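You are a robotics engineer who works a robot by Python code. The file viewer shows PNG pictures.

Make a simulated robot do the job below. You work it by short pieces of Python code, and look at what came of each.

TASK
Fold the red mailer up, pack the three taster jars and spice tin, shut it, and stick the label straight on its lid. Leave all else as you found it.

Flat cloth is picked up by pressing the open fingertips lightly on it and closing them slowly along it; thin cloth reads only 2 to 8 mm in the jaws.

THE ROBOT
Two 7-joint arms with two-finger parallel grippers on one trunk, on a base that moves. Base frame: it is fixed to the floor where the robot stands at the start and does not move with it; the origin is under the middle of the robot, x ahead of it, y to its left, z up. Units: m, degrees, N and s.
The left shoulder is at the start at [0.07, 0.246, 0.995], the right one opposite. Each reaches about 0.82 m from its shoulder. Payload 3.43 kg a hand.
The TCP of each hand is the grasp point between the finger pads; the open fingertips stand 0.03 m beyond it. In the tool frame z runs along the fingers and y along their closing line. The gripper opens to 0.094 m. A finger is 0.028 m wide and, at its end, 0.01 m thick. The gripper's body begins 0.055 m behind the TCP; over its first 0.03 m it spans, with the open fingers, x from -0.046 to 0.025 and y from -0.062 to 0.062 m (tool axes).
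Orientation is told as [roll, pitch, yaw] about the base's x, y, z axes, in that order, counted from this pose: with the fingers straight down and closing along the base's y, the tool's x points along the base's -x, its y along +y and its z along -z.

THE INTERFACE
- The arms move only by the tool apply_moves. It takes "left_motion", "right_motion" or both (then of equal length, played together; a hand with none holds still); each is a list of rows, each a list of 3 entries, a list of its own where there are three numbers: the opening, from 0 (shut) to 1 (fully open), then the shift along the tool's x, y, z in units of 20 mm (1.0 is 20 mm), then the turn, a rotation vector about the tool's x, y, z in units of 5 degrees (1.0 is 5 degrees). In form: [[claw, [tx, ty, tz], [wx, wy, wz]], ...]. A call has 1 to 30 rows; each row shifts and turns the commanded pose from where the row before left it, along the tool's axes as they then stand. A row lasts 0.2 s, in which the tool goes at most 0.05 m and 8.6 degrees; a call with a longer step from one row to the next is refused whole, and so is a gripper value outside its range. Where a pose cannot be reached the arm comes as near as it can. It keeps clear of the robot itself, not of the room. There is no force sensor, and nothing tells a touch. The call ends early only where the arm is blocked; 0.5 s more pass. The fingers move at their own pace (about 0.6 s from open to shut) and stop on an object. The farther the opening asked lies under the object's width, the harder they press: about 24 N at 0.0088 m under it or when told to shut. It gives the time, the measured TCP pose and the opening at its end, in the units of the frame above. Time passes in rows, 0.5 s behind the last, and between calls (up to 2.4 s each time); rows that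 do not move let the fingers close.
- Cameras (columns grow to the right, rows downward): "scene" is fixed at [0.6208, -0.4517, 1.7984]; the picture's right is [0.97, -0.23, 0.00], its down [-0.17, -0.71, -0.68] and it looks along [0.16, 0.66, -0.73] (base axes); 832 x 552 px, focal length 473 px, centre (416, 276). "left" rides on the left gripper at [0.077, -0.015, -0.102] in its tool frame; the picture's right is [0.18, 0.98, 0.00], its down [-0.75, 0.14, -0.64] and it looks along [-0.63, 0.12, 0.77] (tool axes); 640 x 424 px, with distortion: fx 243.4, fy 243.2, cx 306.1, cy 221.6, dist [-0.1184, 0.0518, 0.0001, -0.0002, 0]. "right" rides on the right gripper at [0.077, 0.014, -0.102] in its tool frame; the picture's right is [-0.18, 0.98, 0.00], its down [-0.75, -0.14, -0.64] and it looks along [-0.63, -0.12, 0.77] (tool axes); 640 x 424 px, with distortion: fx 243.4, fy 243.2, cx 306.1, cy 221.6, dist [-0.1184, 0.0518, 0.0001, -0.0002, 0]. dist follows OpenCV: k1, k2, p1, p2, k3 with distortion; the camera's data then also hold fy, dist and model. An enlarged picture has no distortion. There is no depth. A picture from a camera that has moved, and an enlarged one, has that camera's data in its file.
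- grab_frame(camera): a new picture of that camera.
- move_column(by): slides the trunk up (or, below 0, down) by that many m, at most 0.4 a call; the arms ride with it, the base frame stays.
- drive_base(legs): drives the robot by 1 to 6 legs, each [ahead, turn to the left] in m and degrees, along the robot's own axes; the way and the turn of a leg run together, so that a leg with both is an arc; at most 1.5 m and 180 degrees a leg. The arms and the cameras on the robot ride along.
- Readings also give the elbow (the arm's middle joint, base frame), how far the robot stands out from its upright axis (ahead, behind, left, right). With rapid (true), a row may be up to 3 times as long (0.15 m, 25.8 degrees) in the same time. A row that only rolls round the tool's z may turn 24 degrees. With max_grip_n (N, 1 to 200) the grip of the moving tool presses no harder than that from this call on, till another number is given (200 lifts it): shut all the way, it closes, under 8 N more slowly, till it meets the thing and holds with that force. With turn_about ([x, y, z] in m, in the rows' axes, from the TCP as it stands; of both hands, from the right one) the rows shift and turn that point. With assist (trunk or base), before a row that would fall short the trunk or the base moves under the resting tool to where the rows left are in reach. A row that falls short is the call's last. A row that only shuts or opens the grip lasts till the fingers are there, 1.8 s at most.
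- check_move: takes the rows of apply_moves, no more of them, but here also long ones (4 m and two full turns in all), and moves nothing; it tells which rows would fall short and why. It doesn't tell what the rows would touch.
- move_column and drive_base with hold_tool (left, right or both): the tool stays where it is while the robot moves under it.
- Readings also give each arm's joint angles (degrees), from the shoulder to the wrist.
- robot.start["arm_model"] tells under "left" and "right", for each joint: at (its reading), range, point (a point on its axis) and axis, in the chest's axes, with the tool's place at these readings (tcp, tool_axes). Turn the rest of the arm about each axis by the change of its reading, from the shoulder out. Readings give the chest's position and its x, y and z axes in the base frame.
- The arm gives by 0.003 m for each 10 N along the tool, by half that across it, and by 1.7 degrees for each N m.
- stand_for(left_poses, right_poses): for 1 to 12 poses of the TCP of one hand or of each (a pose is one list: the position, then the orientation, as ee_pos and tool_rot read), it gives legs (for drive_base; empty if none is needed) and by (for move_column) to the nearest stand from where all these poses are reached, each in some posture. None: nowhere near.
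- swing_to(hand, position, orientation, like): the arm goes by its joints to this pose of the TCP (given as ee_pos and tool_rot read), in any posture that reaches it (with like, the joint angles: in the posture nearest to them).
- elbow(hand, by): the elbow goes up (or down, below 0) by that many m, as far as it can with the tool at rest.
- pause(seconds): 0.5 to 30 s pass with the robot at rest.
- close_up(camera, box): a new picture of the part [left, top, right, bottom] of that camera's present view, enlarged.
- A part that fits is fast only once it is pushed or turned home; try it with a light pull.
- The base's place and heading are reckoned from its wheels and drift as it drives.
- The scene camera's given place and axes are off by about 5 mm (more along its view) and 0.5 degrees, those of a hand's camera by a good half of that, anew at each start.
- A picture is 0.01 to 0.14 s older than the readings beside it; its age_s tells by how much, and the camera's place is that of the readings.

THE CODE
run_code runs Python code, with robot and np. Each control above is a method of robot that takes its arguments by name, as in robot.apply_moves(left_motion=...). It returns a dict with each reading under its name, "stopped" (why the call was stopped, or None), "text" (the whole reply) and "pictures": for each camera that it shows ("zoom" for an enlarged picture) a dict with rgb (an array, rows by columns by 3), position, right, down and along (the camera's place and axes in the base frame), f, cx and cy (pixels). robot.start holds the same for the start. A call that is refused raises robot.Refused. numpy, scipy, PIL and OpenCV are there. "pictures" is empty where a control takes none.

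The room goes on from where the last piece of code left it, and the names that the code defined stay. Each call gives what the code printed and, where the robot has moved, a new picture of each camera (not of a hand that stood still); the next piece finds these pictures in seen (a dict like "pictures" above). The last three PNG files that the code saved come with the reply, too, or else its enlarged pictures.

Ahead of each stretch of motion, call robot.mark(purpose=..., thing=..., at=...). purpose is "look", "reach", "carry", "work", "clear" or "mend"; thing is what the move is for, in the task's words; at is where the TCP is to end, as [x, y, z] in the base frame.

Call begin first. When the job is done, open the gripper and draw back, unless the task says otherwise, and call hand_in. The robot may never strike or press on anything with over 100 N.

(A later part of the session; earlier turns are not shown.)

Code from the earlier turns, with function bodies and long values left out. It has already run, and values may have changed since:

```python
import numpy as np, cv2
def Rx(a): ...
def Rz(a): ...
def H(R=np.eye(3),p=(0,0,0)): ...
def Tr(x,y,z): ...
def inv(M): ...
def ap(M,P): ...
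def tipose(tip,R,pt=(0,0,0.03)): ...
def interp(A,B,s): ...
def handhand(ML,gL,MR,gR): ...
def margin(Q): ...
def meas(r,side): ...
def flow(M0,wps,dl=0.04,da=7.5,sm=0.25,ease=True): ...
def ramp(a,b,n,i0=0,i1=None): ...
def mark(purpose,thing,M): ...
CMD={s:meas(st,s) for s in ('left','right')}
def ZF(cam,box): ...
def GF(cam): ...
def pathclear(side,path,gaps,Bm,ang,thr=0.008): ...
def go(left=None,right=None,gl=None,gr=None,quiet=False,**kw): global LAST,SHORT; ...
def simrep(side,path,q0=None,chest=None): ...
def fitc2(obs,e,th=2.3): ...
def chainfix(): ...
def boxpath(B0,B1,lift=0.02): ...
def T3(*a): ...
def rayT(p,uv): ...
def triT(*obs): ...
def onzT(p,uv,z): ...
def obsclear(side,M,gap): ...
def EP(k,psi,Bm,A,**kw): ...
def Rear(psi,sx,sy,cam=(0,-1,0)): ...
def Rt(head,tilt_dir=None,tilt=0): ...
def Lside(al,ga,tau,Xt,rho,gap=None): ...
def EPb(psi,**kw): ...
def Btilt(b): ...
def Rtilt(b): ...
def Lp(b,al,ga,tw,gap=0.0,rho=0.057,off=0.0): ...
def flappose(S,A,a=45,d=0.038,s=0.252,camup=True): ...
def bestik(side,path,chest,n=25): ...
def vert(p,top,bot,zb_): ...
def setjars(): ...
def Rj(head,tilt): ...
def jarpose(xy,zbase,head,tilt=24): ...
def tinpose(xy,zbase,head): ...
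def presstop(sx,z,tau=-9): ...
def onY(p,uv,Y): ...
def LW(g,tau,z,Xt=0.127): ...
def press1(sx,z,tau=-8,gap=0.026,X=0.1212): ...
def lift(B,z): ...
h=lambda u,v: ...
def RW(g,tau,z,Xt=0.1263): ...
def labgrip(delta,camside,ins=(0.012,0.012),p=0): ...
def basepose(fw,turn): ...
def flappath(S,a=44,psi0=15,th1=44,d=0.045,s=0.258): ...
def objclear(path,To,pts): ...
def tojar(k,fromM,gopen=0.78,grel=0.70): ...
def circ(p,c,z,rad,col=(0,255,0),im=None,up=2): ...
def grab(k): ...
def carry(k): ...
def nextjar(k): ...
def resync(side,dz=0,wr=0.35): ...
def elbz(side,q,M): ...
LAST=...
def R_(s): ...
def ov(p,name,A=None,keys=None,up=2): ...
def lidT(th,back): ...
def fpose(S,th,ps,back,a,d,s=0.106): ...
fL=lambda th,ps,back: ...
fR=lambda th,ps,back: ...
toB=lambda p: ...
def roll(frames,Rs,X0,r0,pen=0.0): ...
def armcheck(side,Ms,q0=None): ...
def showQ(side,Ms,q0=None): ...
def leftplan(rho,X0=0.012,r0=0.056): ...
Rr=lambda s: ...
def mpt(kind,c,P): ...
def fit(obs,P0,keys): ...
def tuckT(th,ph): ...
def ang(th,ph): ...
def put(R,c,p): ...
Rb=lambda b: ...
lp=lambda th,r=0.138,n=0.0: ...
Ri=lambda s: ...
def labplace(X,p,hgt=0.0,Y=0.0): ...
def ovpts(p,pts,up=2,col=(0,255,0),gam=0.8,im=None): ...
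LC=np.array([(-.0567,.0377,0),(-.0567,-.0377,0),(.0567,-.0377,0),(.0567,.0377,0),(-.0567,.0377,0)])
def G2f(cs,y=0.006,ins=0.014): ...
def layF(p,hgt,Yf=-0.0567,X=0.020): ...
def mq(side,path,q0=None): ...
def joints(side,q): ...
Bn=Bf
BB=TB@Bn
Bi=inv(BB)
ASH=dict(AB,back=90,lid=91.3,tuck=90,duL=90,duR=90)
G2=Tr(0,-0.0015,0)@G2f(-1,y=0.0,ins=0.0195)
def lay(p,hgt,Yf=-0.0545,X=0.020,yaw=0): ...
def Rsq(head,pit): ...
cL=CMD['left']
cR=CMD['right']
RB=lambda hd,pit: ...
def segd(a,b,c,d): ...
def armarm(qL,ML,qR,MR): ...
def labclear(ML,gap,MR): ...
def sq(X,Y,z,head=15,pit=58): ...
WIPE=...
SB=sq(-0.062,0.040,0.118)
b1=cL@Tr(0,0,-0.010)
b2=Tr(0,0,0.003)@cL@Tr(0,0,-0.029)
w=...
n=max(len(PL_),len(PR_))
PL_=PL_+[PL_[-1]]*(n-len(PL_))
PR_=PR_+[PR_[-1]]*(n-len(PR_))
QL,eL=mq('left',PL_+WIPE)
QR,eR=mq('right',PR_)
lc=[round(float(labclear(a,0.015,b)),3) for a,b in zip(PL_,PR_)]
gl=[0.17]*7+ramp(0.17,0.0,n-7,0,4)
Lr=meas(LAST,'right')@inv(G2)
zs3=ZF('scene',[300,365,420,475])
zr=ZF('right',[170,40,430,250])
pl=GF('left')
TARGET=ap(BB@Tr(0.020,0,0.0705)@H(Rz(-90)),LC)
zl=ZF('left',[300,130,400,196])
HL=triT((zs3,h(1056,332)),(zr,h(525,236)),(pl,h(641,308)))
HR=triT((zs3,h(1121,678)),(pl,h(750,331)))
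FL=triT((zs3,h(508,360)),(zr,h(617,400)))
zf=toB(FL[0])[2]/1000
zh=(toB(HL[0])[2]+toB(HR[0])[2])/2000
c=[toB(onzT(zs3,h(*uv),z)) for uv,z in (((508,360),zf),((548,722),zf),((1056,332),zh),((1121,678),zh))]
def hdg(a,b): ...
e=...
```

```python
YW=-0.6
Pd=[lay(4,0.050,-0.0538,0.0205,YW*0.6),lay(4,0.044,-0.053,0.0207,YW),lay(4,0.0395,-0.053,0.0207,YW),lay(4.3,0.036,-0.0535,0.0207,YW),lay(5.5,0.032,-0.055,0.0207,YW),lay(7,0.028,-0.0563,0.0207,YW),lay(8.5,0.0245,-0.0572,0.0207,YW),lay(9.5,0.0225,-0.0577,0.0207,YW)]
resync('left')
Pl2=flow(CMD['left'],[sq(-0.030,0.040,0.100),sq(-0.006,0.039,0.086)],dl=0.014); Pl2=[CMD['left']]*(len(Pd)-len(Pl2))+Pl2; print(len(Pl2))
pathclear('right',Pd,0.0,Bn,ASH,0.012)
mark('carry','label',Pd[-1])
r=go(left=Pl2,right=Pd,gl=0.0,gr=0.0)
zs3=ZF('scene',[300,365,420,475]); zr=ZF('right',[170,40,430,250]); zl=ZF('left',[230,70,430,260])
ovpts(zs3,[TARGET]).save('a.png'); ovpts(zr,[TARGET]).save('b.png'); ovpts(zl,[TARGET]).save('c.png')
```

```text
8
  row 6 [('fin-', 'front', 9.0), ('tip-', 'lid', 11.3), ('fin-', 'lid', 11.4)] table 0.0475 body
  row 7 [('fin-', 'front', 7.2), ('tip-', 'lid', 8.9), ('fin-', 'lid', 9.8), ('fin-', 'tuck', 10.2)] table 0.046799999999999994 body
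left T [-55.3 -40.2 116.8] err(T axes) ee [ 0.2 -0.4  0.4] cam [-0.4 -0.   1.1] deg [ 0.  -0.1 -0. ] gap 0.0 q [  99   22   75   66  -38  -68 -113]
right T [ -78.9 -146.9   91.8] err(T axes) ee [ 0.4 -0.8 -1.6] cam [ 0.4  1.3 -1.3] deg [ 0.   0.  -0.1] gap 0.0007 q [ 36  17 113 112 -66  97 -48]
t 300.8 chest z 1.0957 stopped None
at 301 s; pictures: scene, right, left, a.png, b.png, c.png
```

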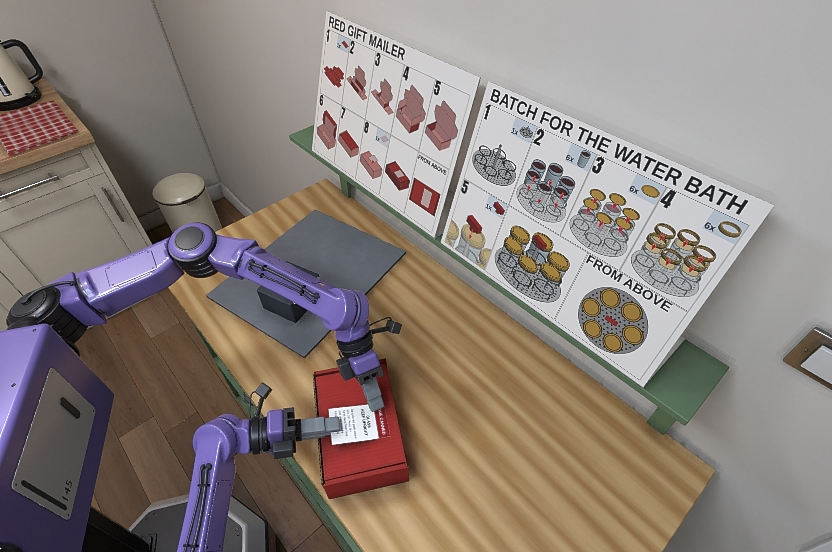

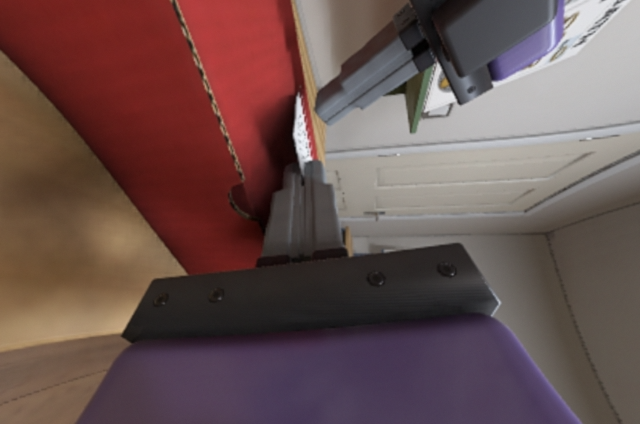

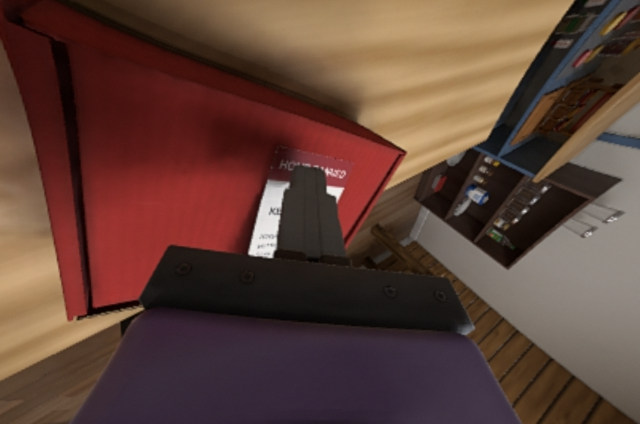

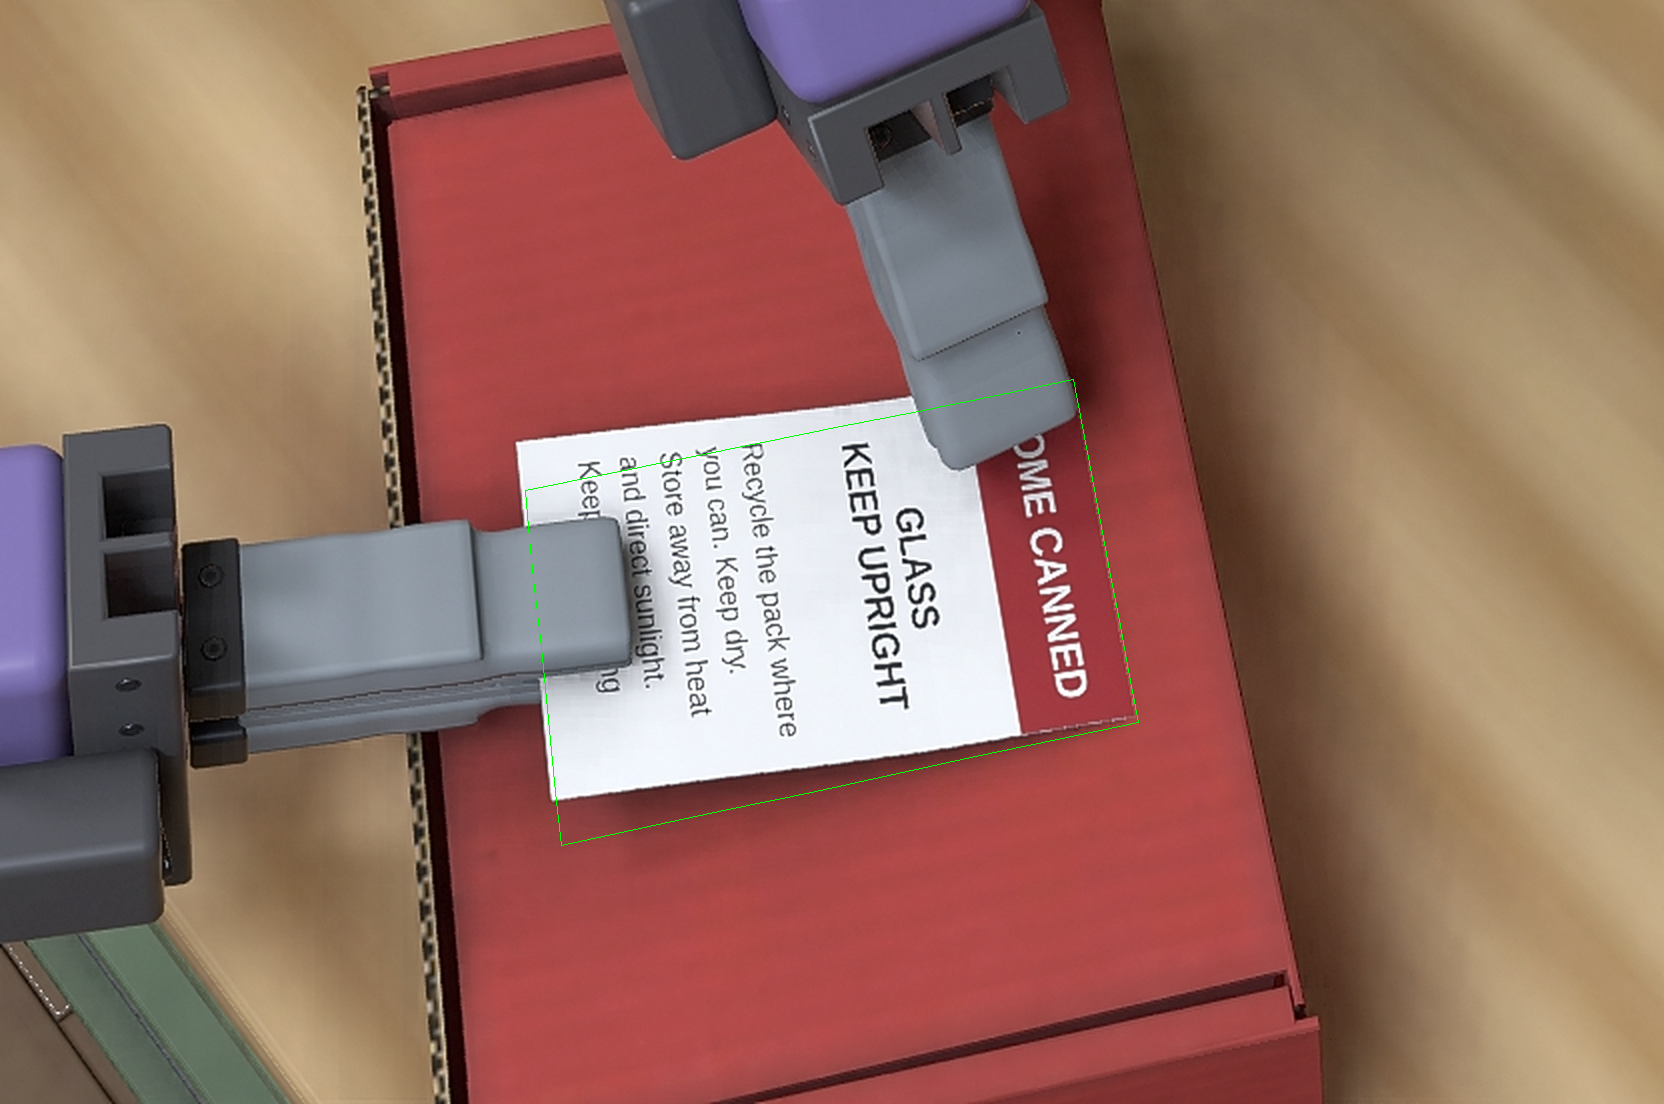

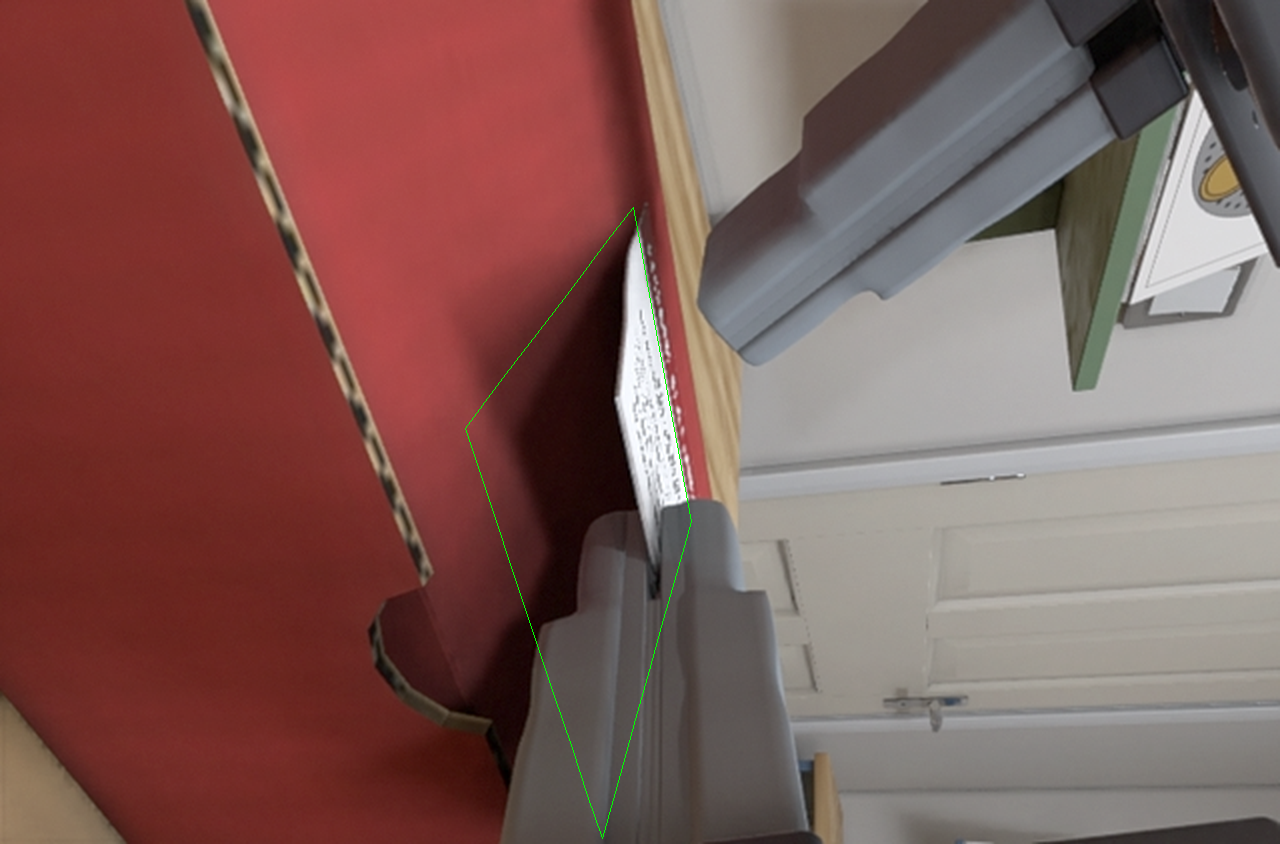

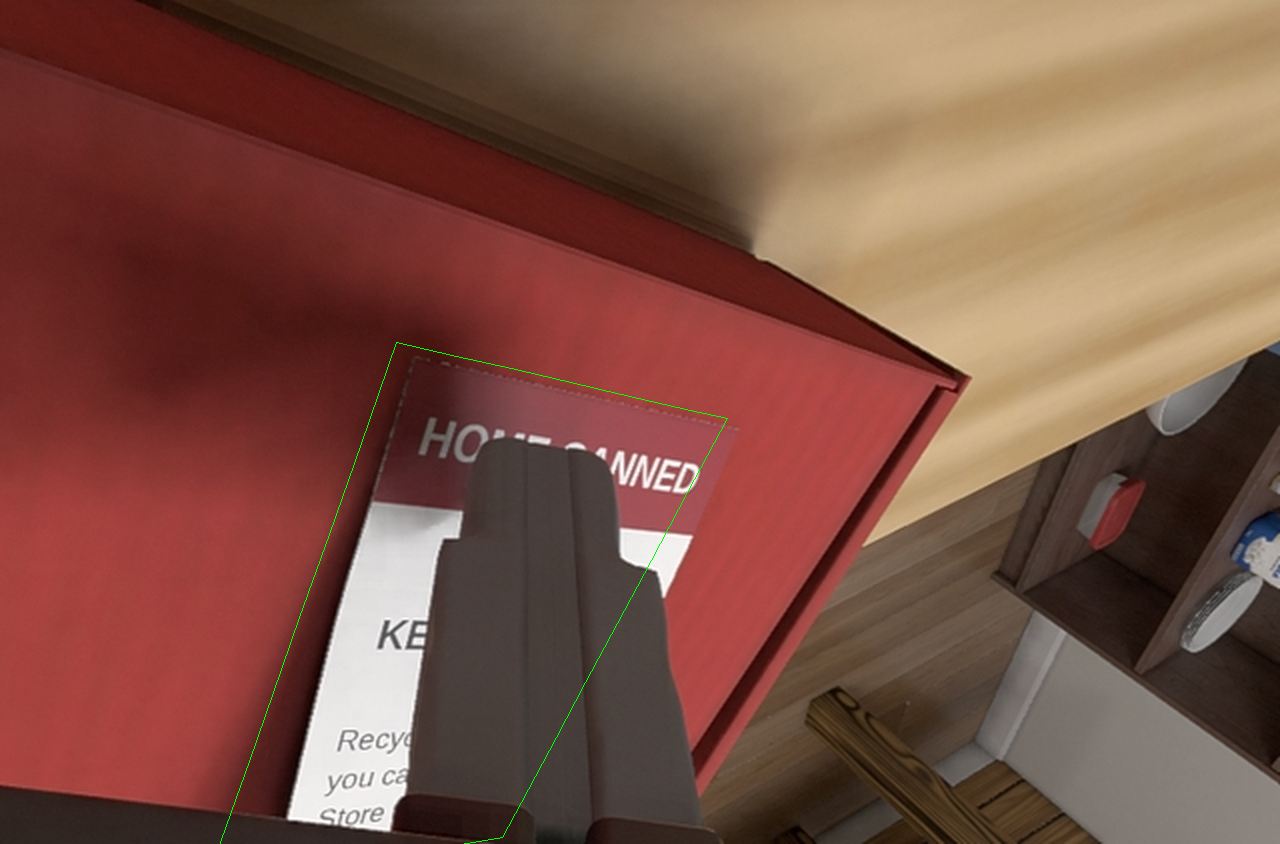

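```python
LT=Tr(0,0.078,0.0722)@H(Rx(1.3))@Tr(0,-0.078,0)
def sq2(X,Y,z,head=12,pit=58):
    "z over the label's top"
    return BB@LT@put(Rsq(head,pit),np.array([0,-0.008,0.028]),(X,Y,z+0.0025))
Pq=[sq2(0.006,0.041,0.012),sq2(0.016,0.0415,0.009),sq2(0.020,0.042,0.004),sq2(0.020,0.042,0.0),sq2(0.020,0.042,-0.002),sq2(0.020,0.042,-0.002)]
Pr=[lay(9.5,0.0225-0.0015*s,-0.0577+0.0006*s,0.0207,YW) for s in (0,0.2,0.6,1,1,1)]
mark('work','label',Pq[-1])
r=go(left=Pq,right=Pr,gl=0.0,gr=0.0)
print((ap(inv(BB@LT)@meas(LAST,'left'),(0,-0.008,0.028))*1000).round(1))
zs3=ZF('scene',[300,365,420,475]); zr=ZF('right',[240,70,360,190]); zl=ZF('left',[230,70,430,260])
ovpts(zs3,[TARGET]).save('a.png'); ovpts(zr,[]).save('b.png'); ovpts(zl,[]).save('c.png')
```

```text
left T [-31.4 -51.6 102.6] err(T axes) ee [-0.7 -0.1  3.6] cam [ 0.4 -1.6  2.2] deg [0.1 0.  0.1] gap 0.0 q [  98   18   75   62  -38  -66 -117]
right T [ -78.2 -146.7   91.1] err(T axes) ee [ 0.5 -0.8  0.2] cam [ 1.   0.7 -1.1] deg [ 0.1  0.1 -0.1] gap 0.0007 q [ 36  17 113 112 -66  97 -48]
t 302.1 chest z 1.0937 stopped None
[19.5 41.7  4.1]
at 302 s; pictures: scene, left, a.png, b.png, c.png
```

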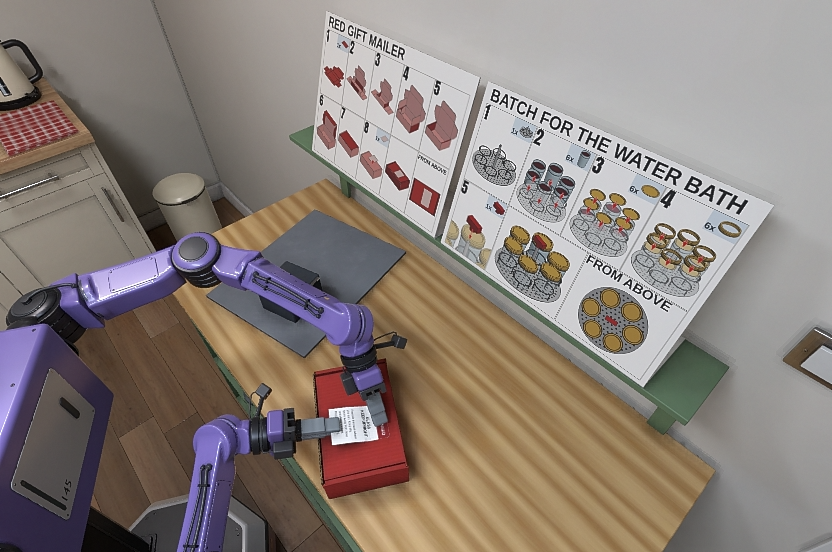

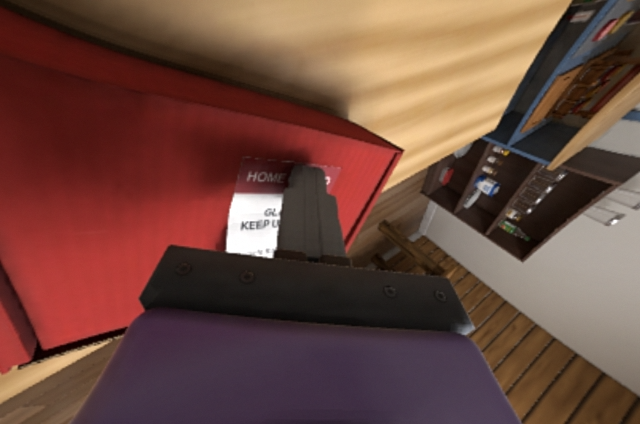

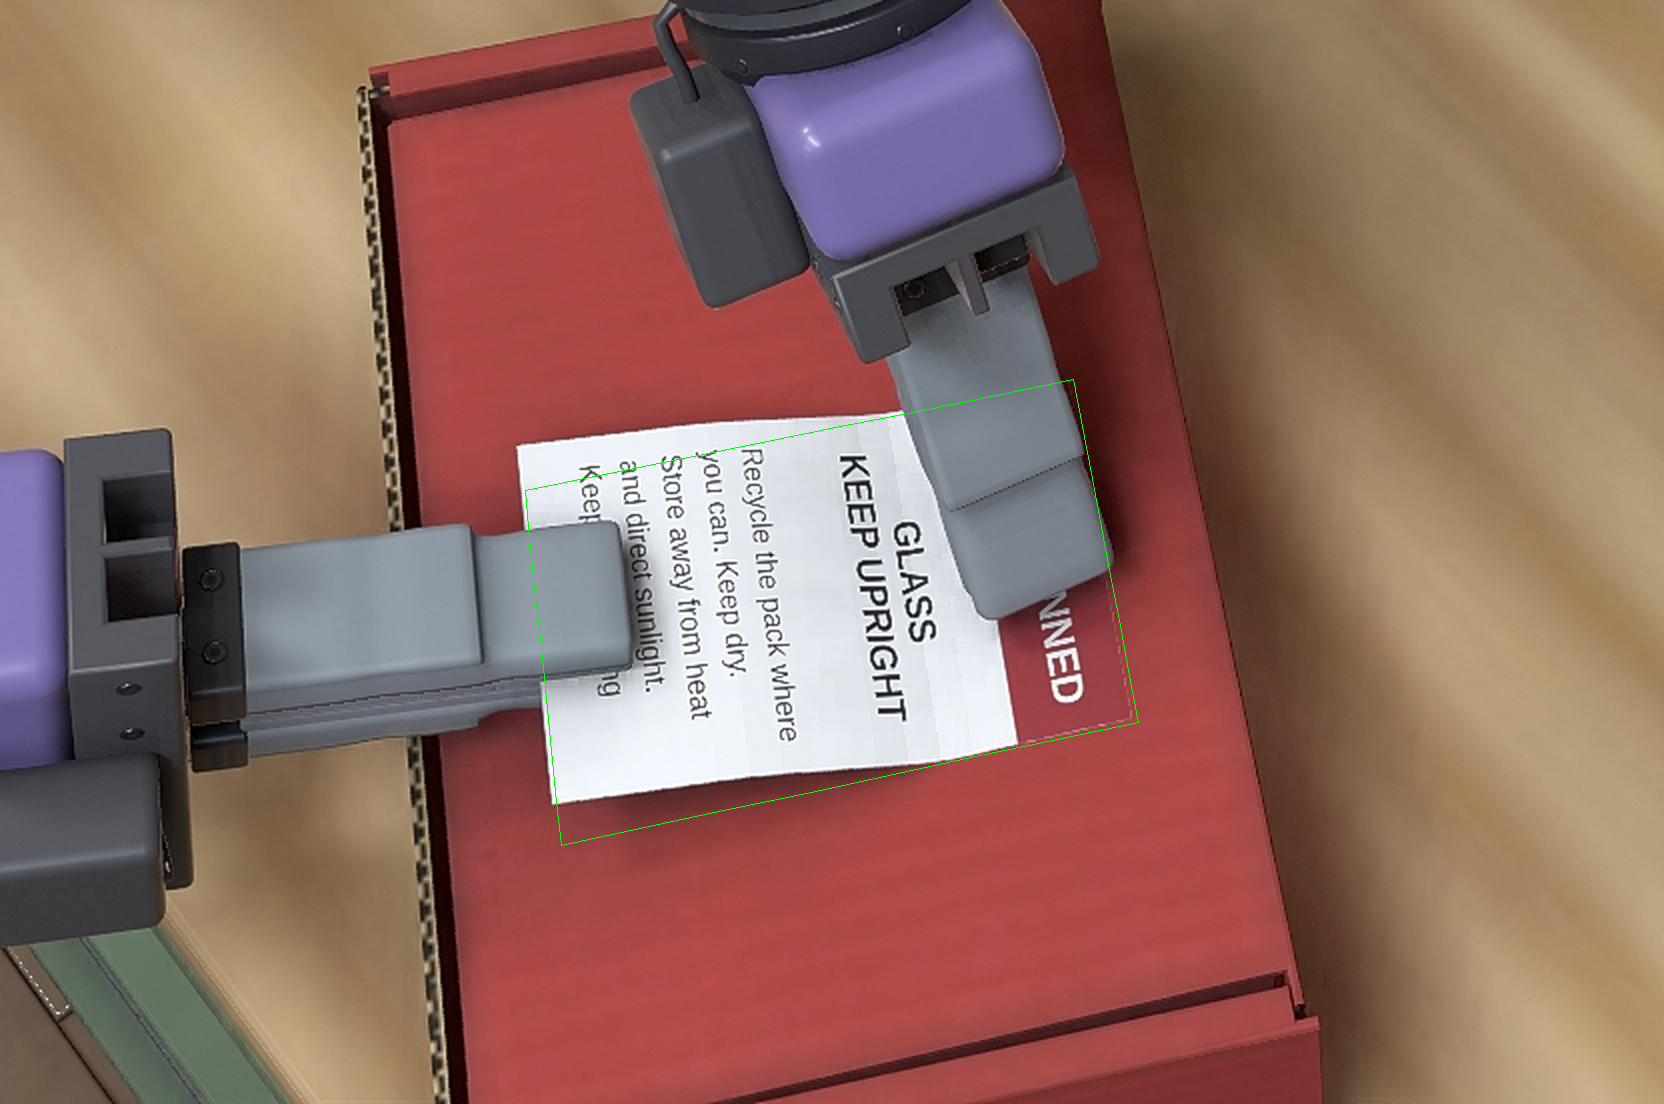

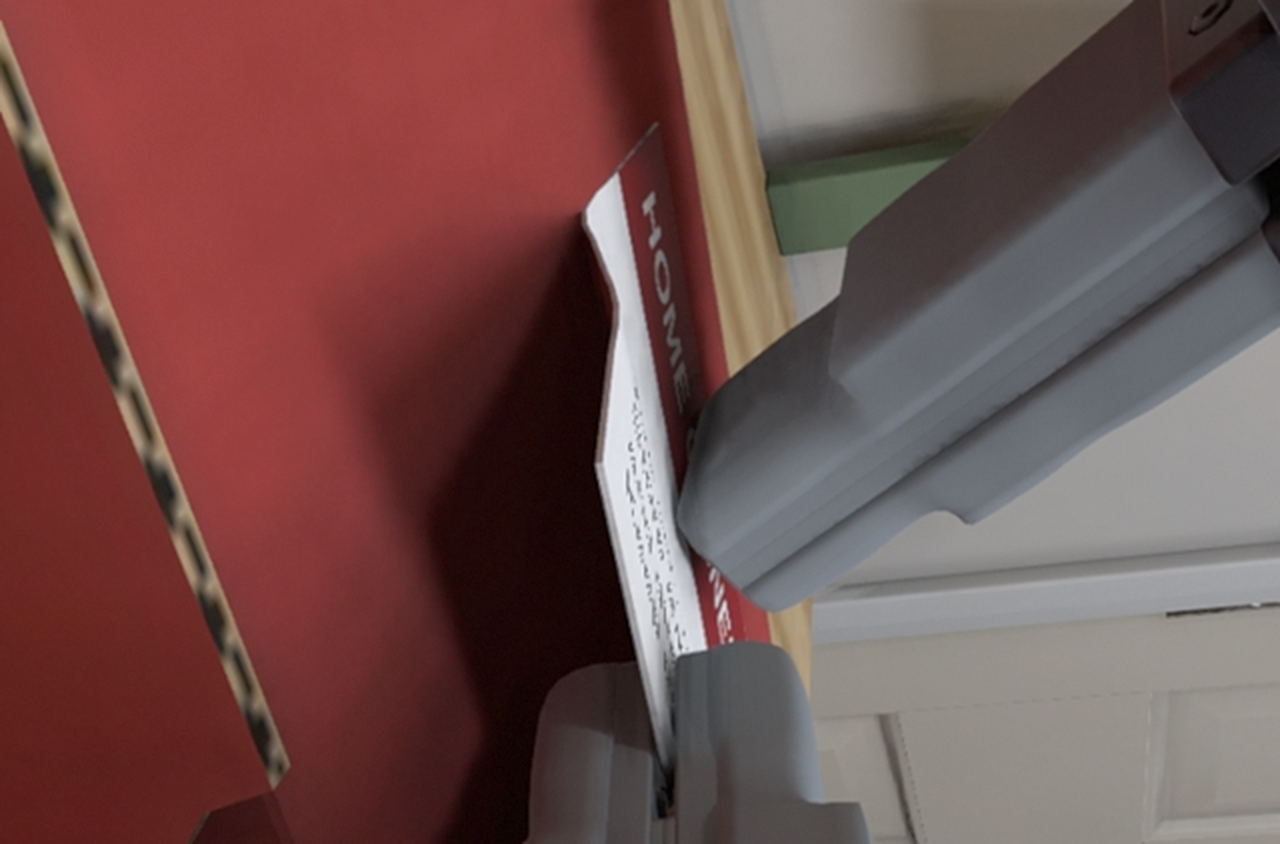

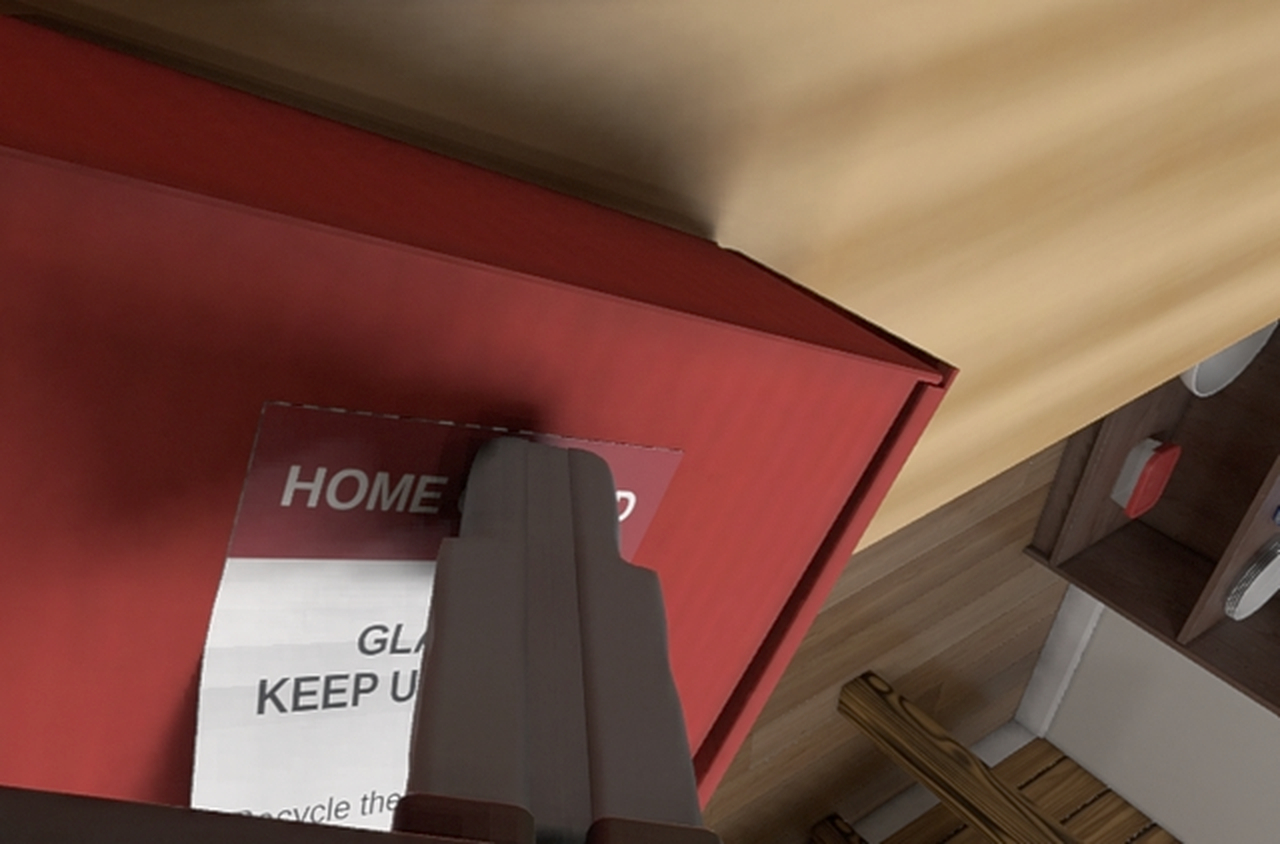

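```python
c=CMD['right']; mv=lambda dy,dz: BB@Tr(0,dy,dz)@Bi@c
Pr=[mv(0,0.001),mv(0,0.003),mv(-0.004,0.004),mv(-0.014,0.005),mv(-0.028,0.007),mv(-0.042,0.011),mv(-0.050,0.015)]
gr=[0.05,0.10,0.11,0.11,0.11,0.11,0.14]
pathclear('right',Pr,gr,Bn,ASH,0.006); simrep('right',Pr)
mark('clear','label',Pr[-1])
r=go(right=Pr,gr=gr)
zs3=ZF('scene',[300,365,420,475]); zr=ZF('right',[200,80,340,200]); zl=ZF('left',[200,110,400,260])
ovpts(zs3,[TARGET]).save('a.png'); ovpts(zr,[]).save('b.png'); ovpts(zl,[]).save('c.png')
```

```text
row 0 [('fin-', 'front', 4.5)] table 0.046299999999999994 body
  row 1 [('fin-', 'front', 4.1), ('tip-', 'lid', 5.8)] table 0.048299999999999996 body
  row 2 [('fin-', 'front', 4.0)] table 0.0493 body
  row 3 [('fin-', 'front', 6.0)] table 0.0503 body
right sim err 0.0002 margin [ 98  40  34  24  91  58 116] end [ 32  18 111 120 -73 106 -56] max step 2.0
right T [-103.5 -188.   106.1] err(T axes) ee [ 1.   2.4 -0.8] cam [ 0.2  1.9 -0.5] deg [ 0.2 -0.3 -0.1] gap 0.0132 q [ 32  18 111 120 -73 105 -55]
t 305.1 chest z 1.0933 stopped None
at 305 s; pictures: scene, right, a.png, b.png, c.png
```

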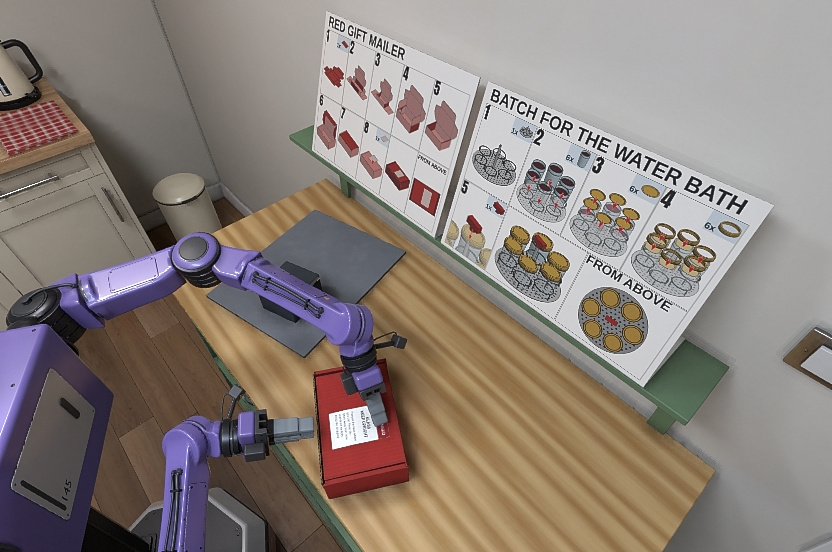

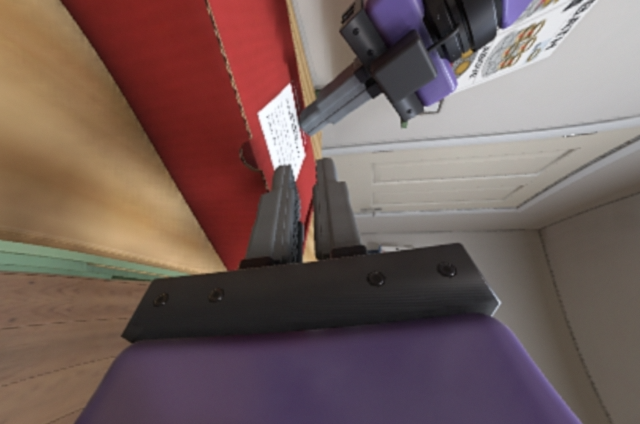

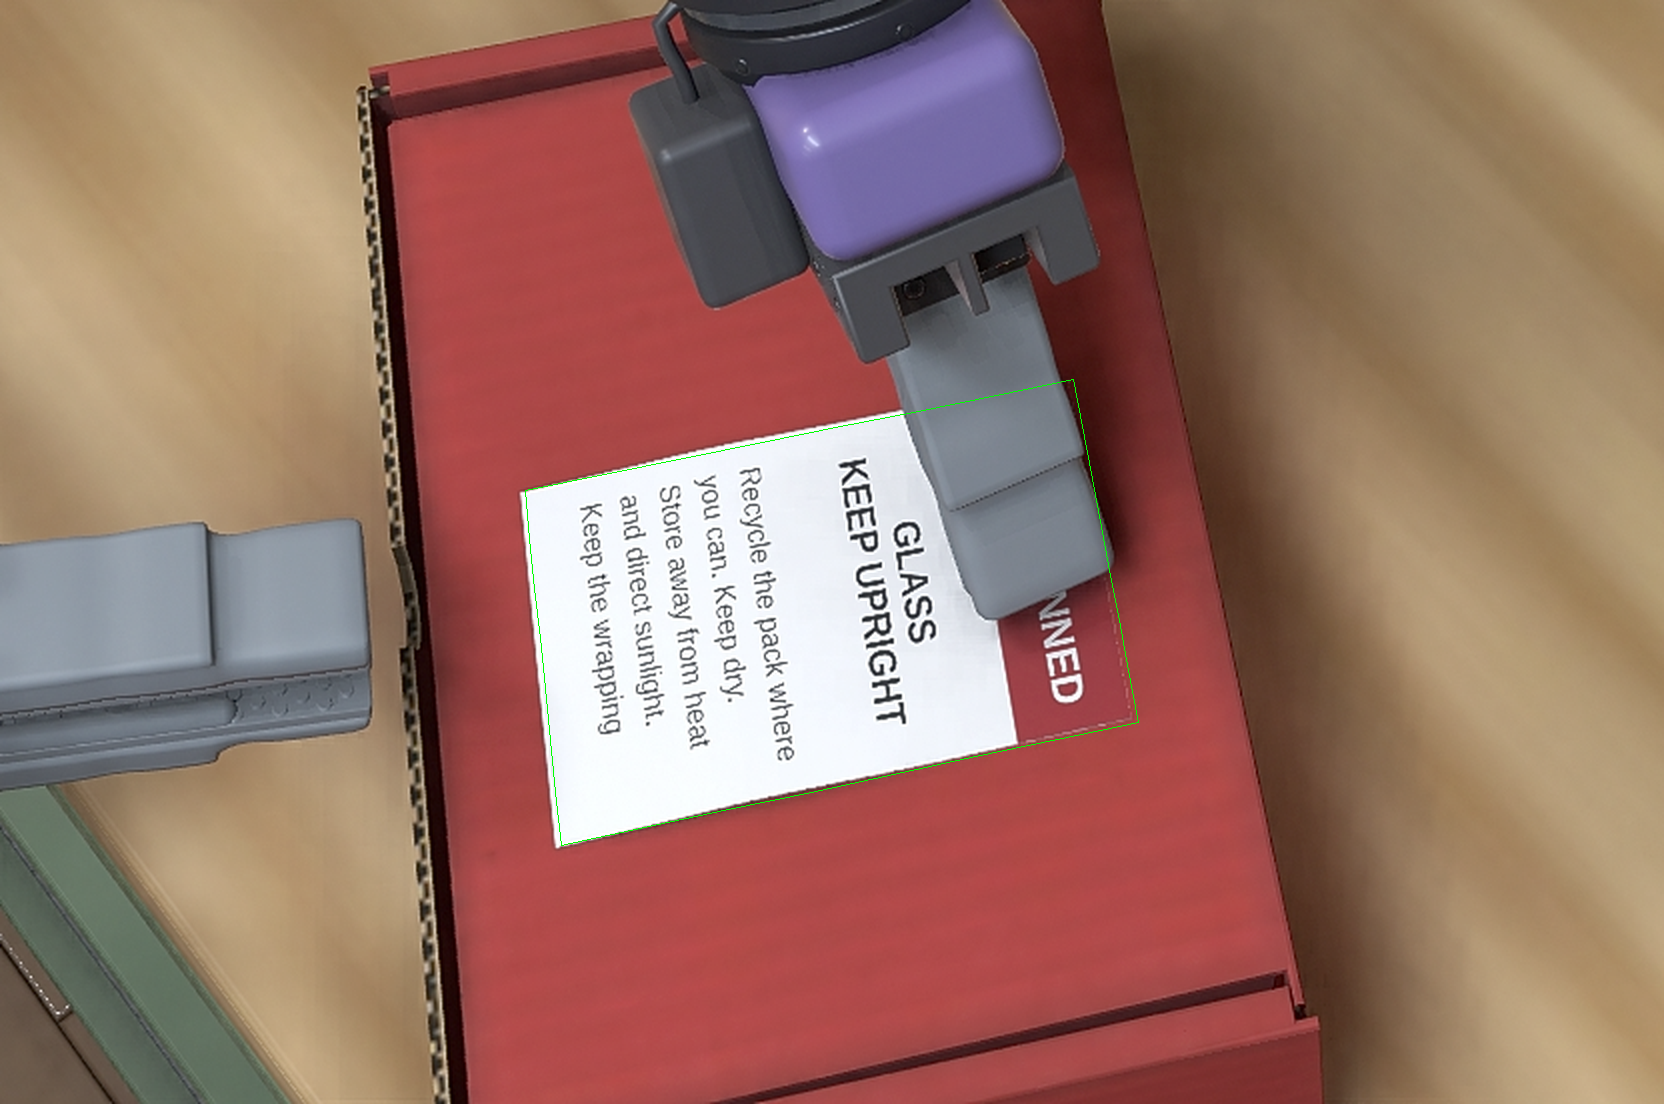

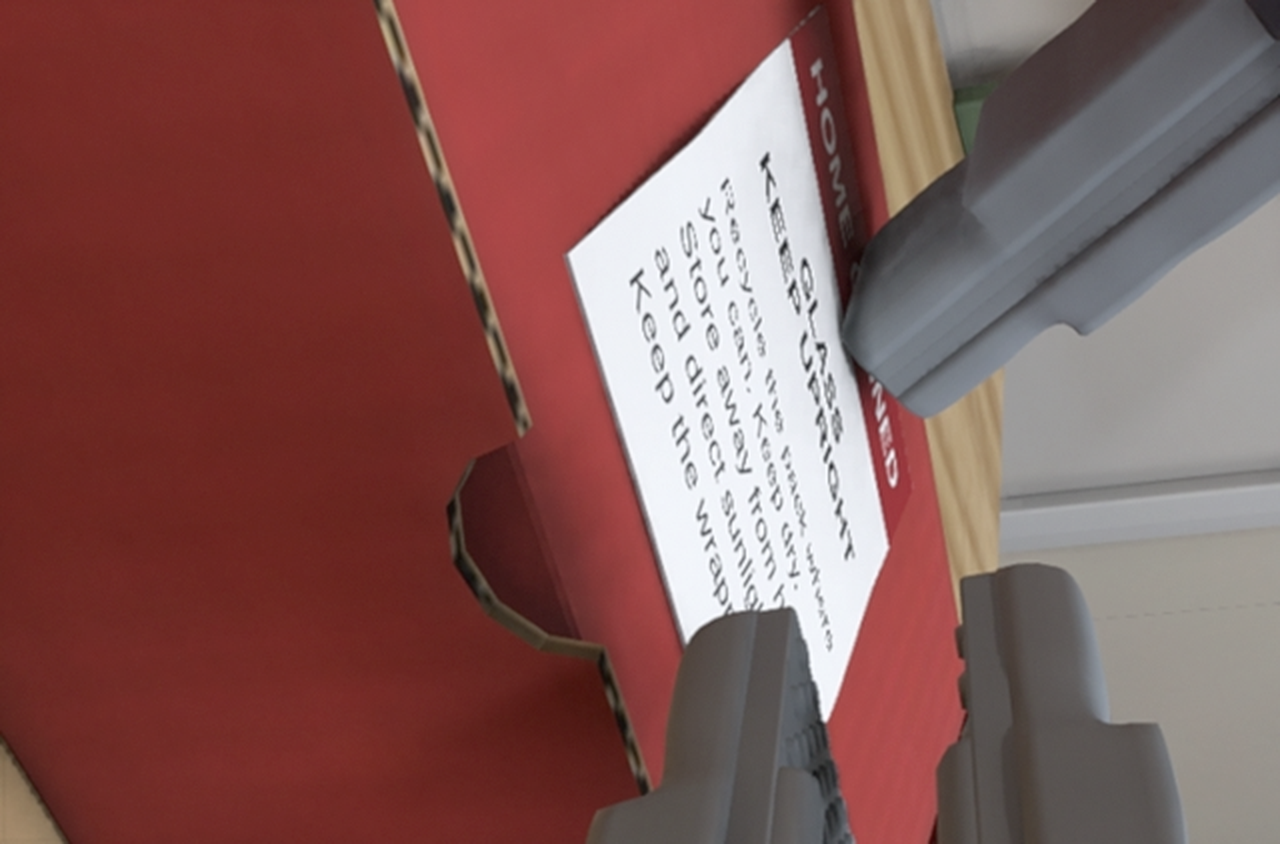

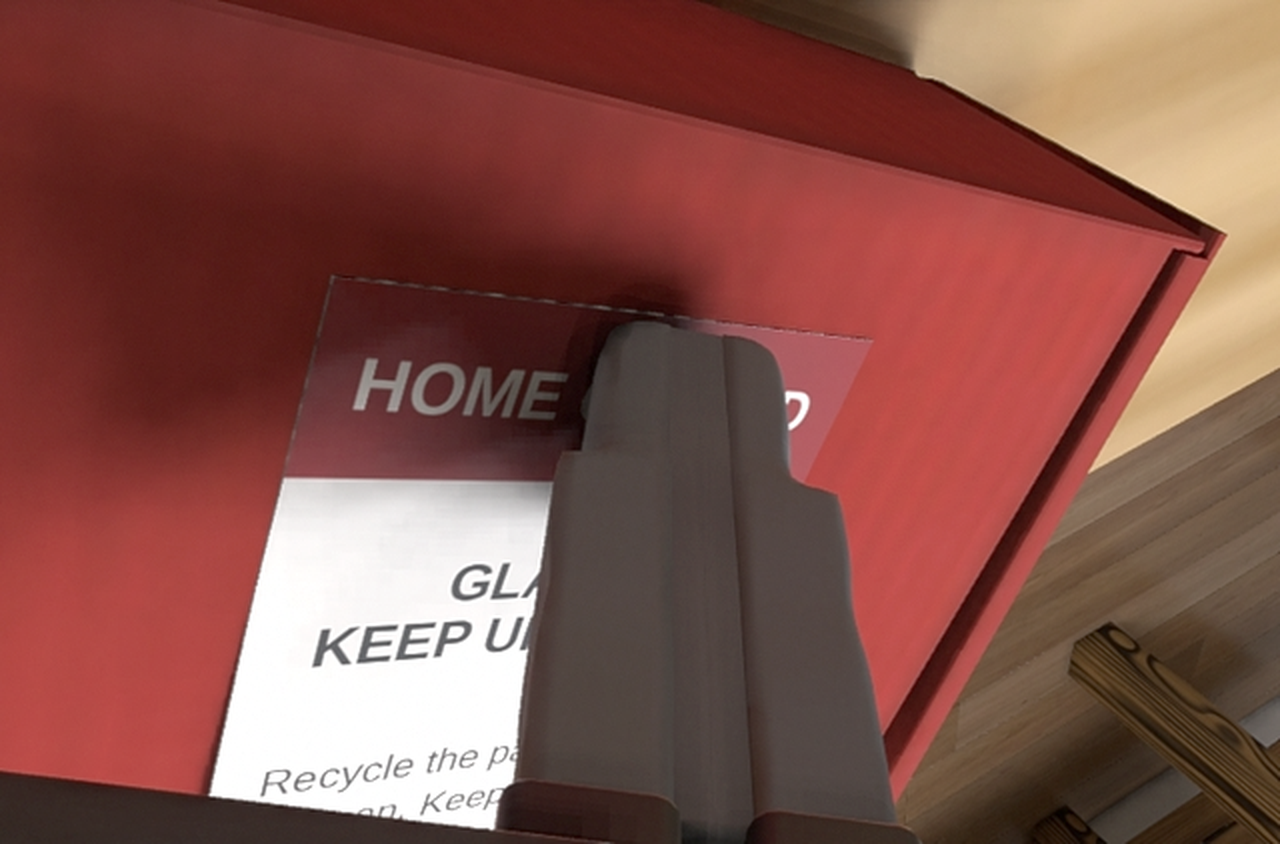

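```python
Pq=[sq2(0.020,0.041,-0.0012),sq2(0.020,0.037,-0.001),sq2(0.020,0.031,-0.001)]
mark('work','label',Pq[-1])
r=go(left=Pq,gl=0.0)
print((ap(inv(BB@LT)@meas(LAST,'left'),(0,-0.008,0.028))*1000).round(1))
zs4=ZF('scene',[300,365,420,475]); zr=ZF('right',[200,80,340,200])
ovpts(zs4,[TARGET]).save('a.png'); ovpts(zr,[]).save('b.png')
```

```text
left T [-36.4 -59.5 102.5] err(T axes) ee [-0.   1.1  2.6] cam [0.9 0.4 1.5] deg [ 0.4 -0.1  0.3] gap 0.0 q [  99   20   74   66  -40  -64 -115]
t 306.3 chest z 1.0945 stopped None
[19.4 32.2  4.1]
at 306 s; pictures: scene, left, a.png, b.png
```

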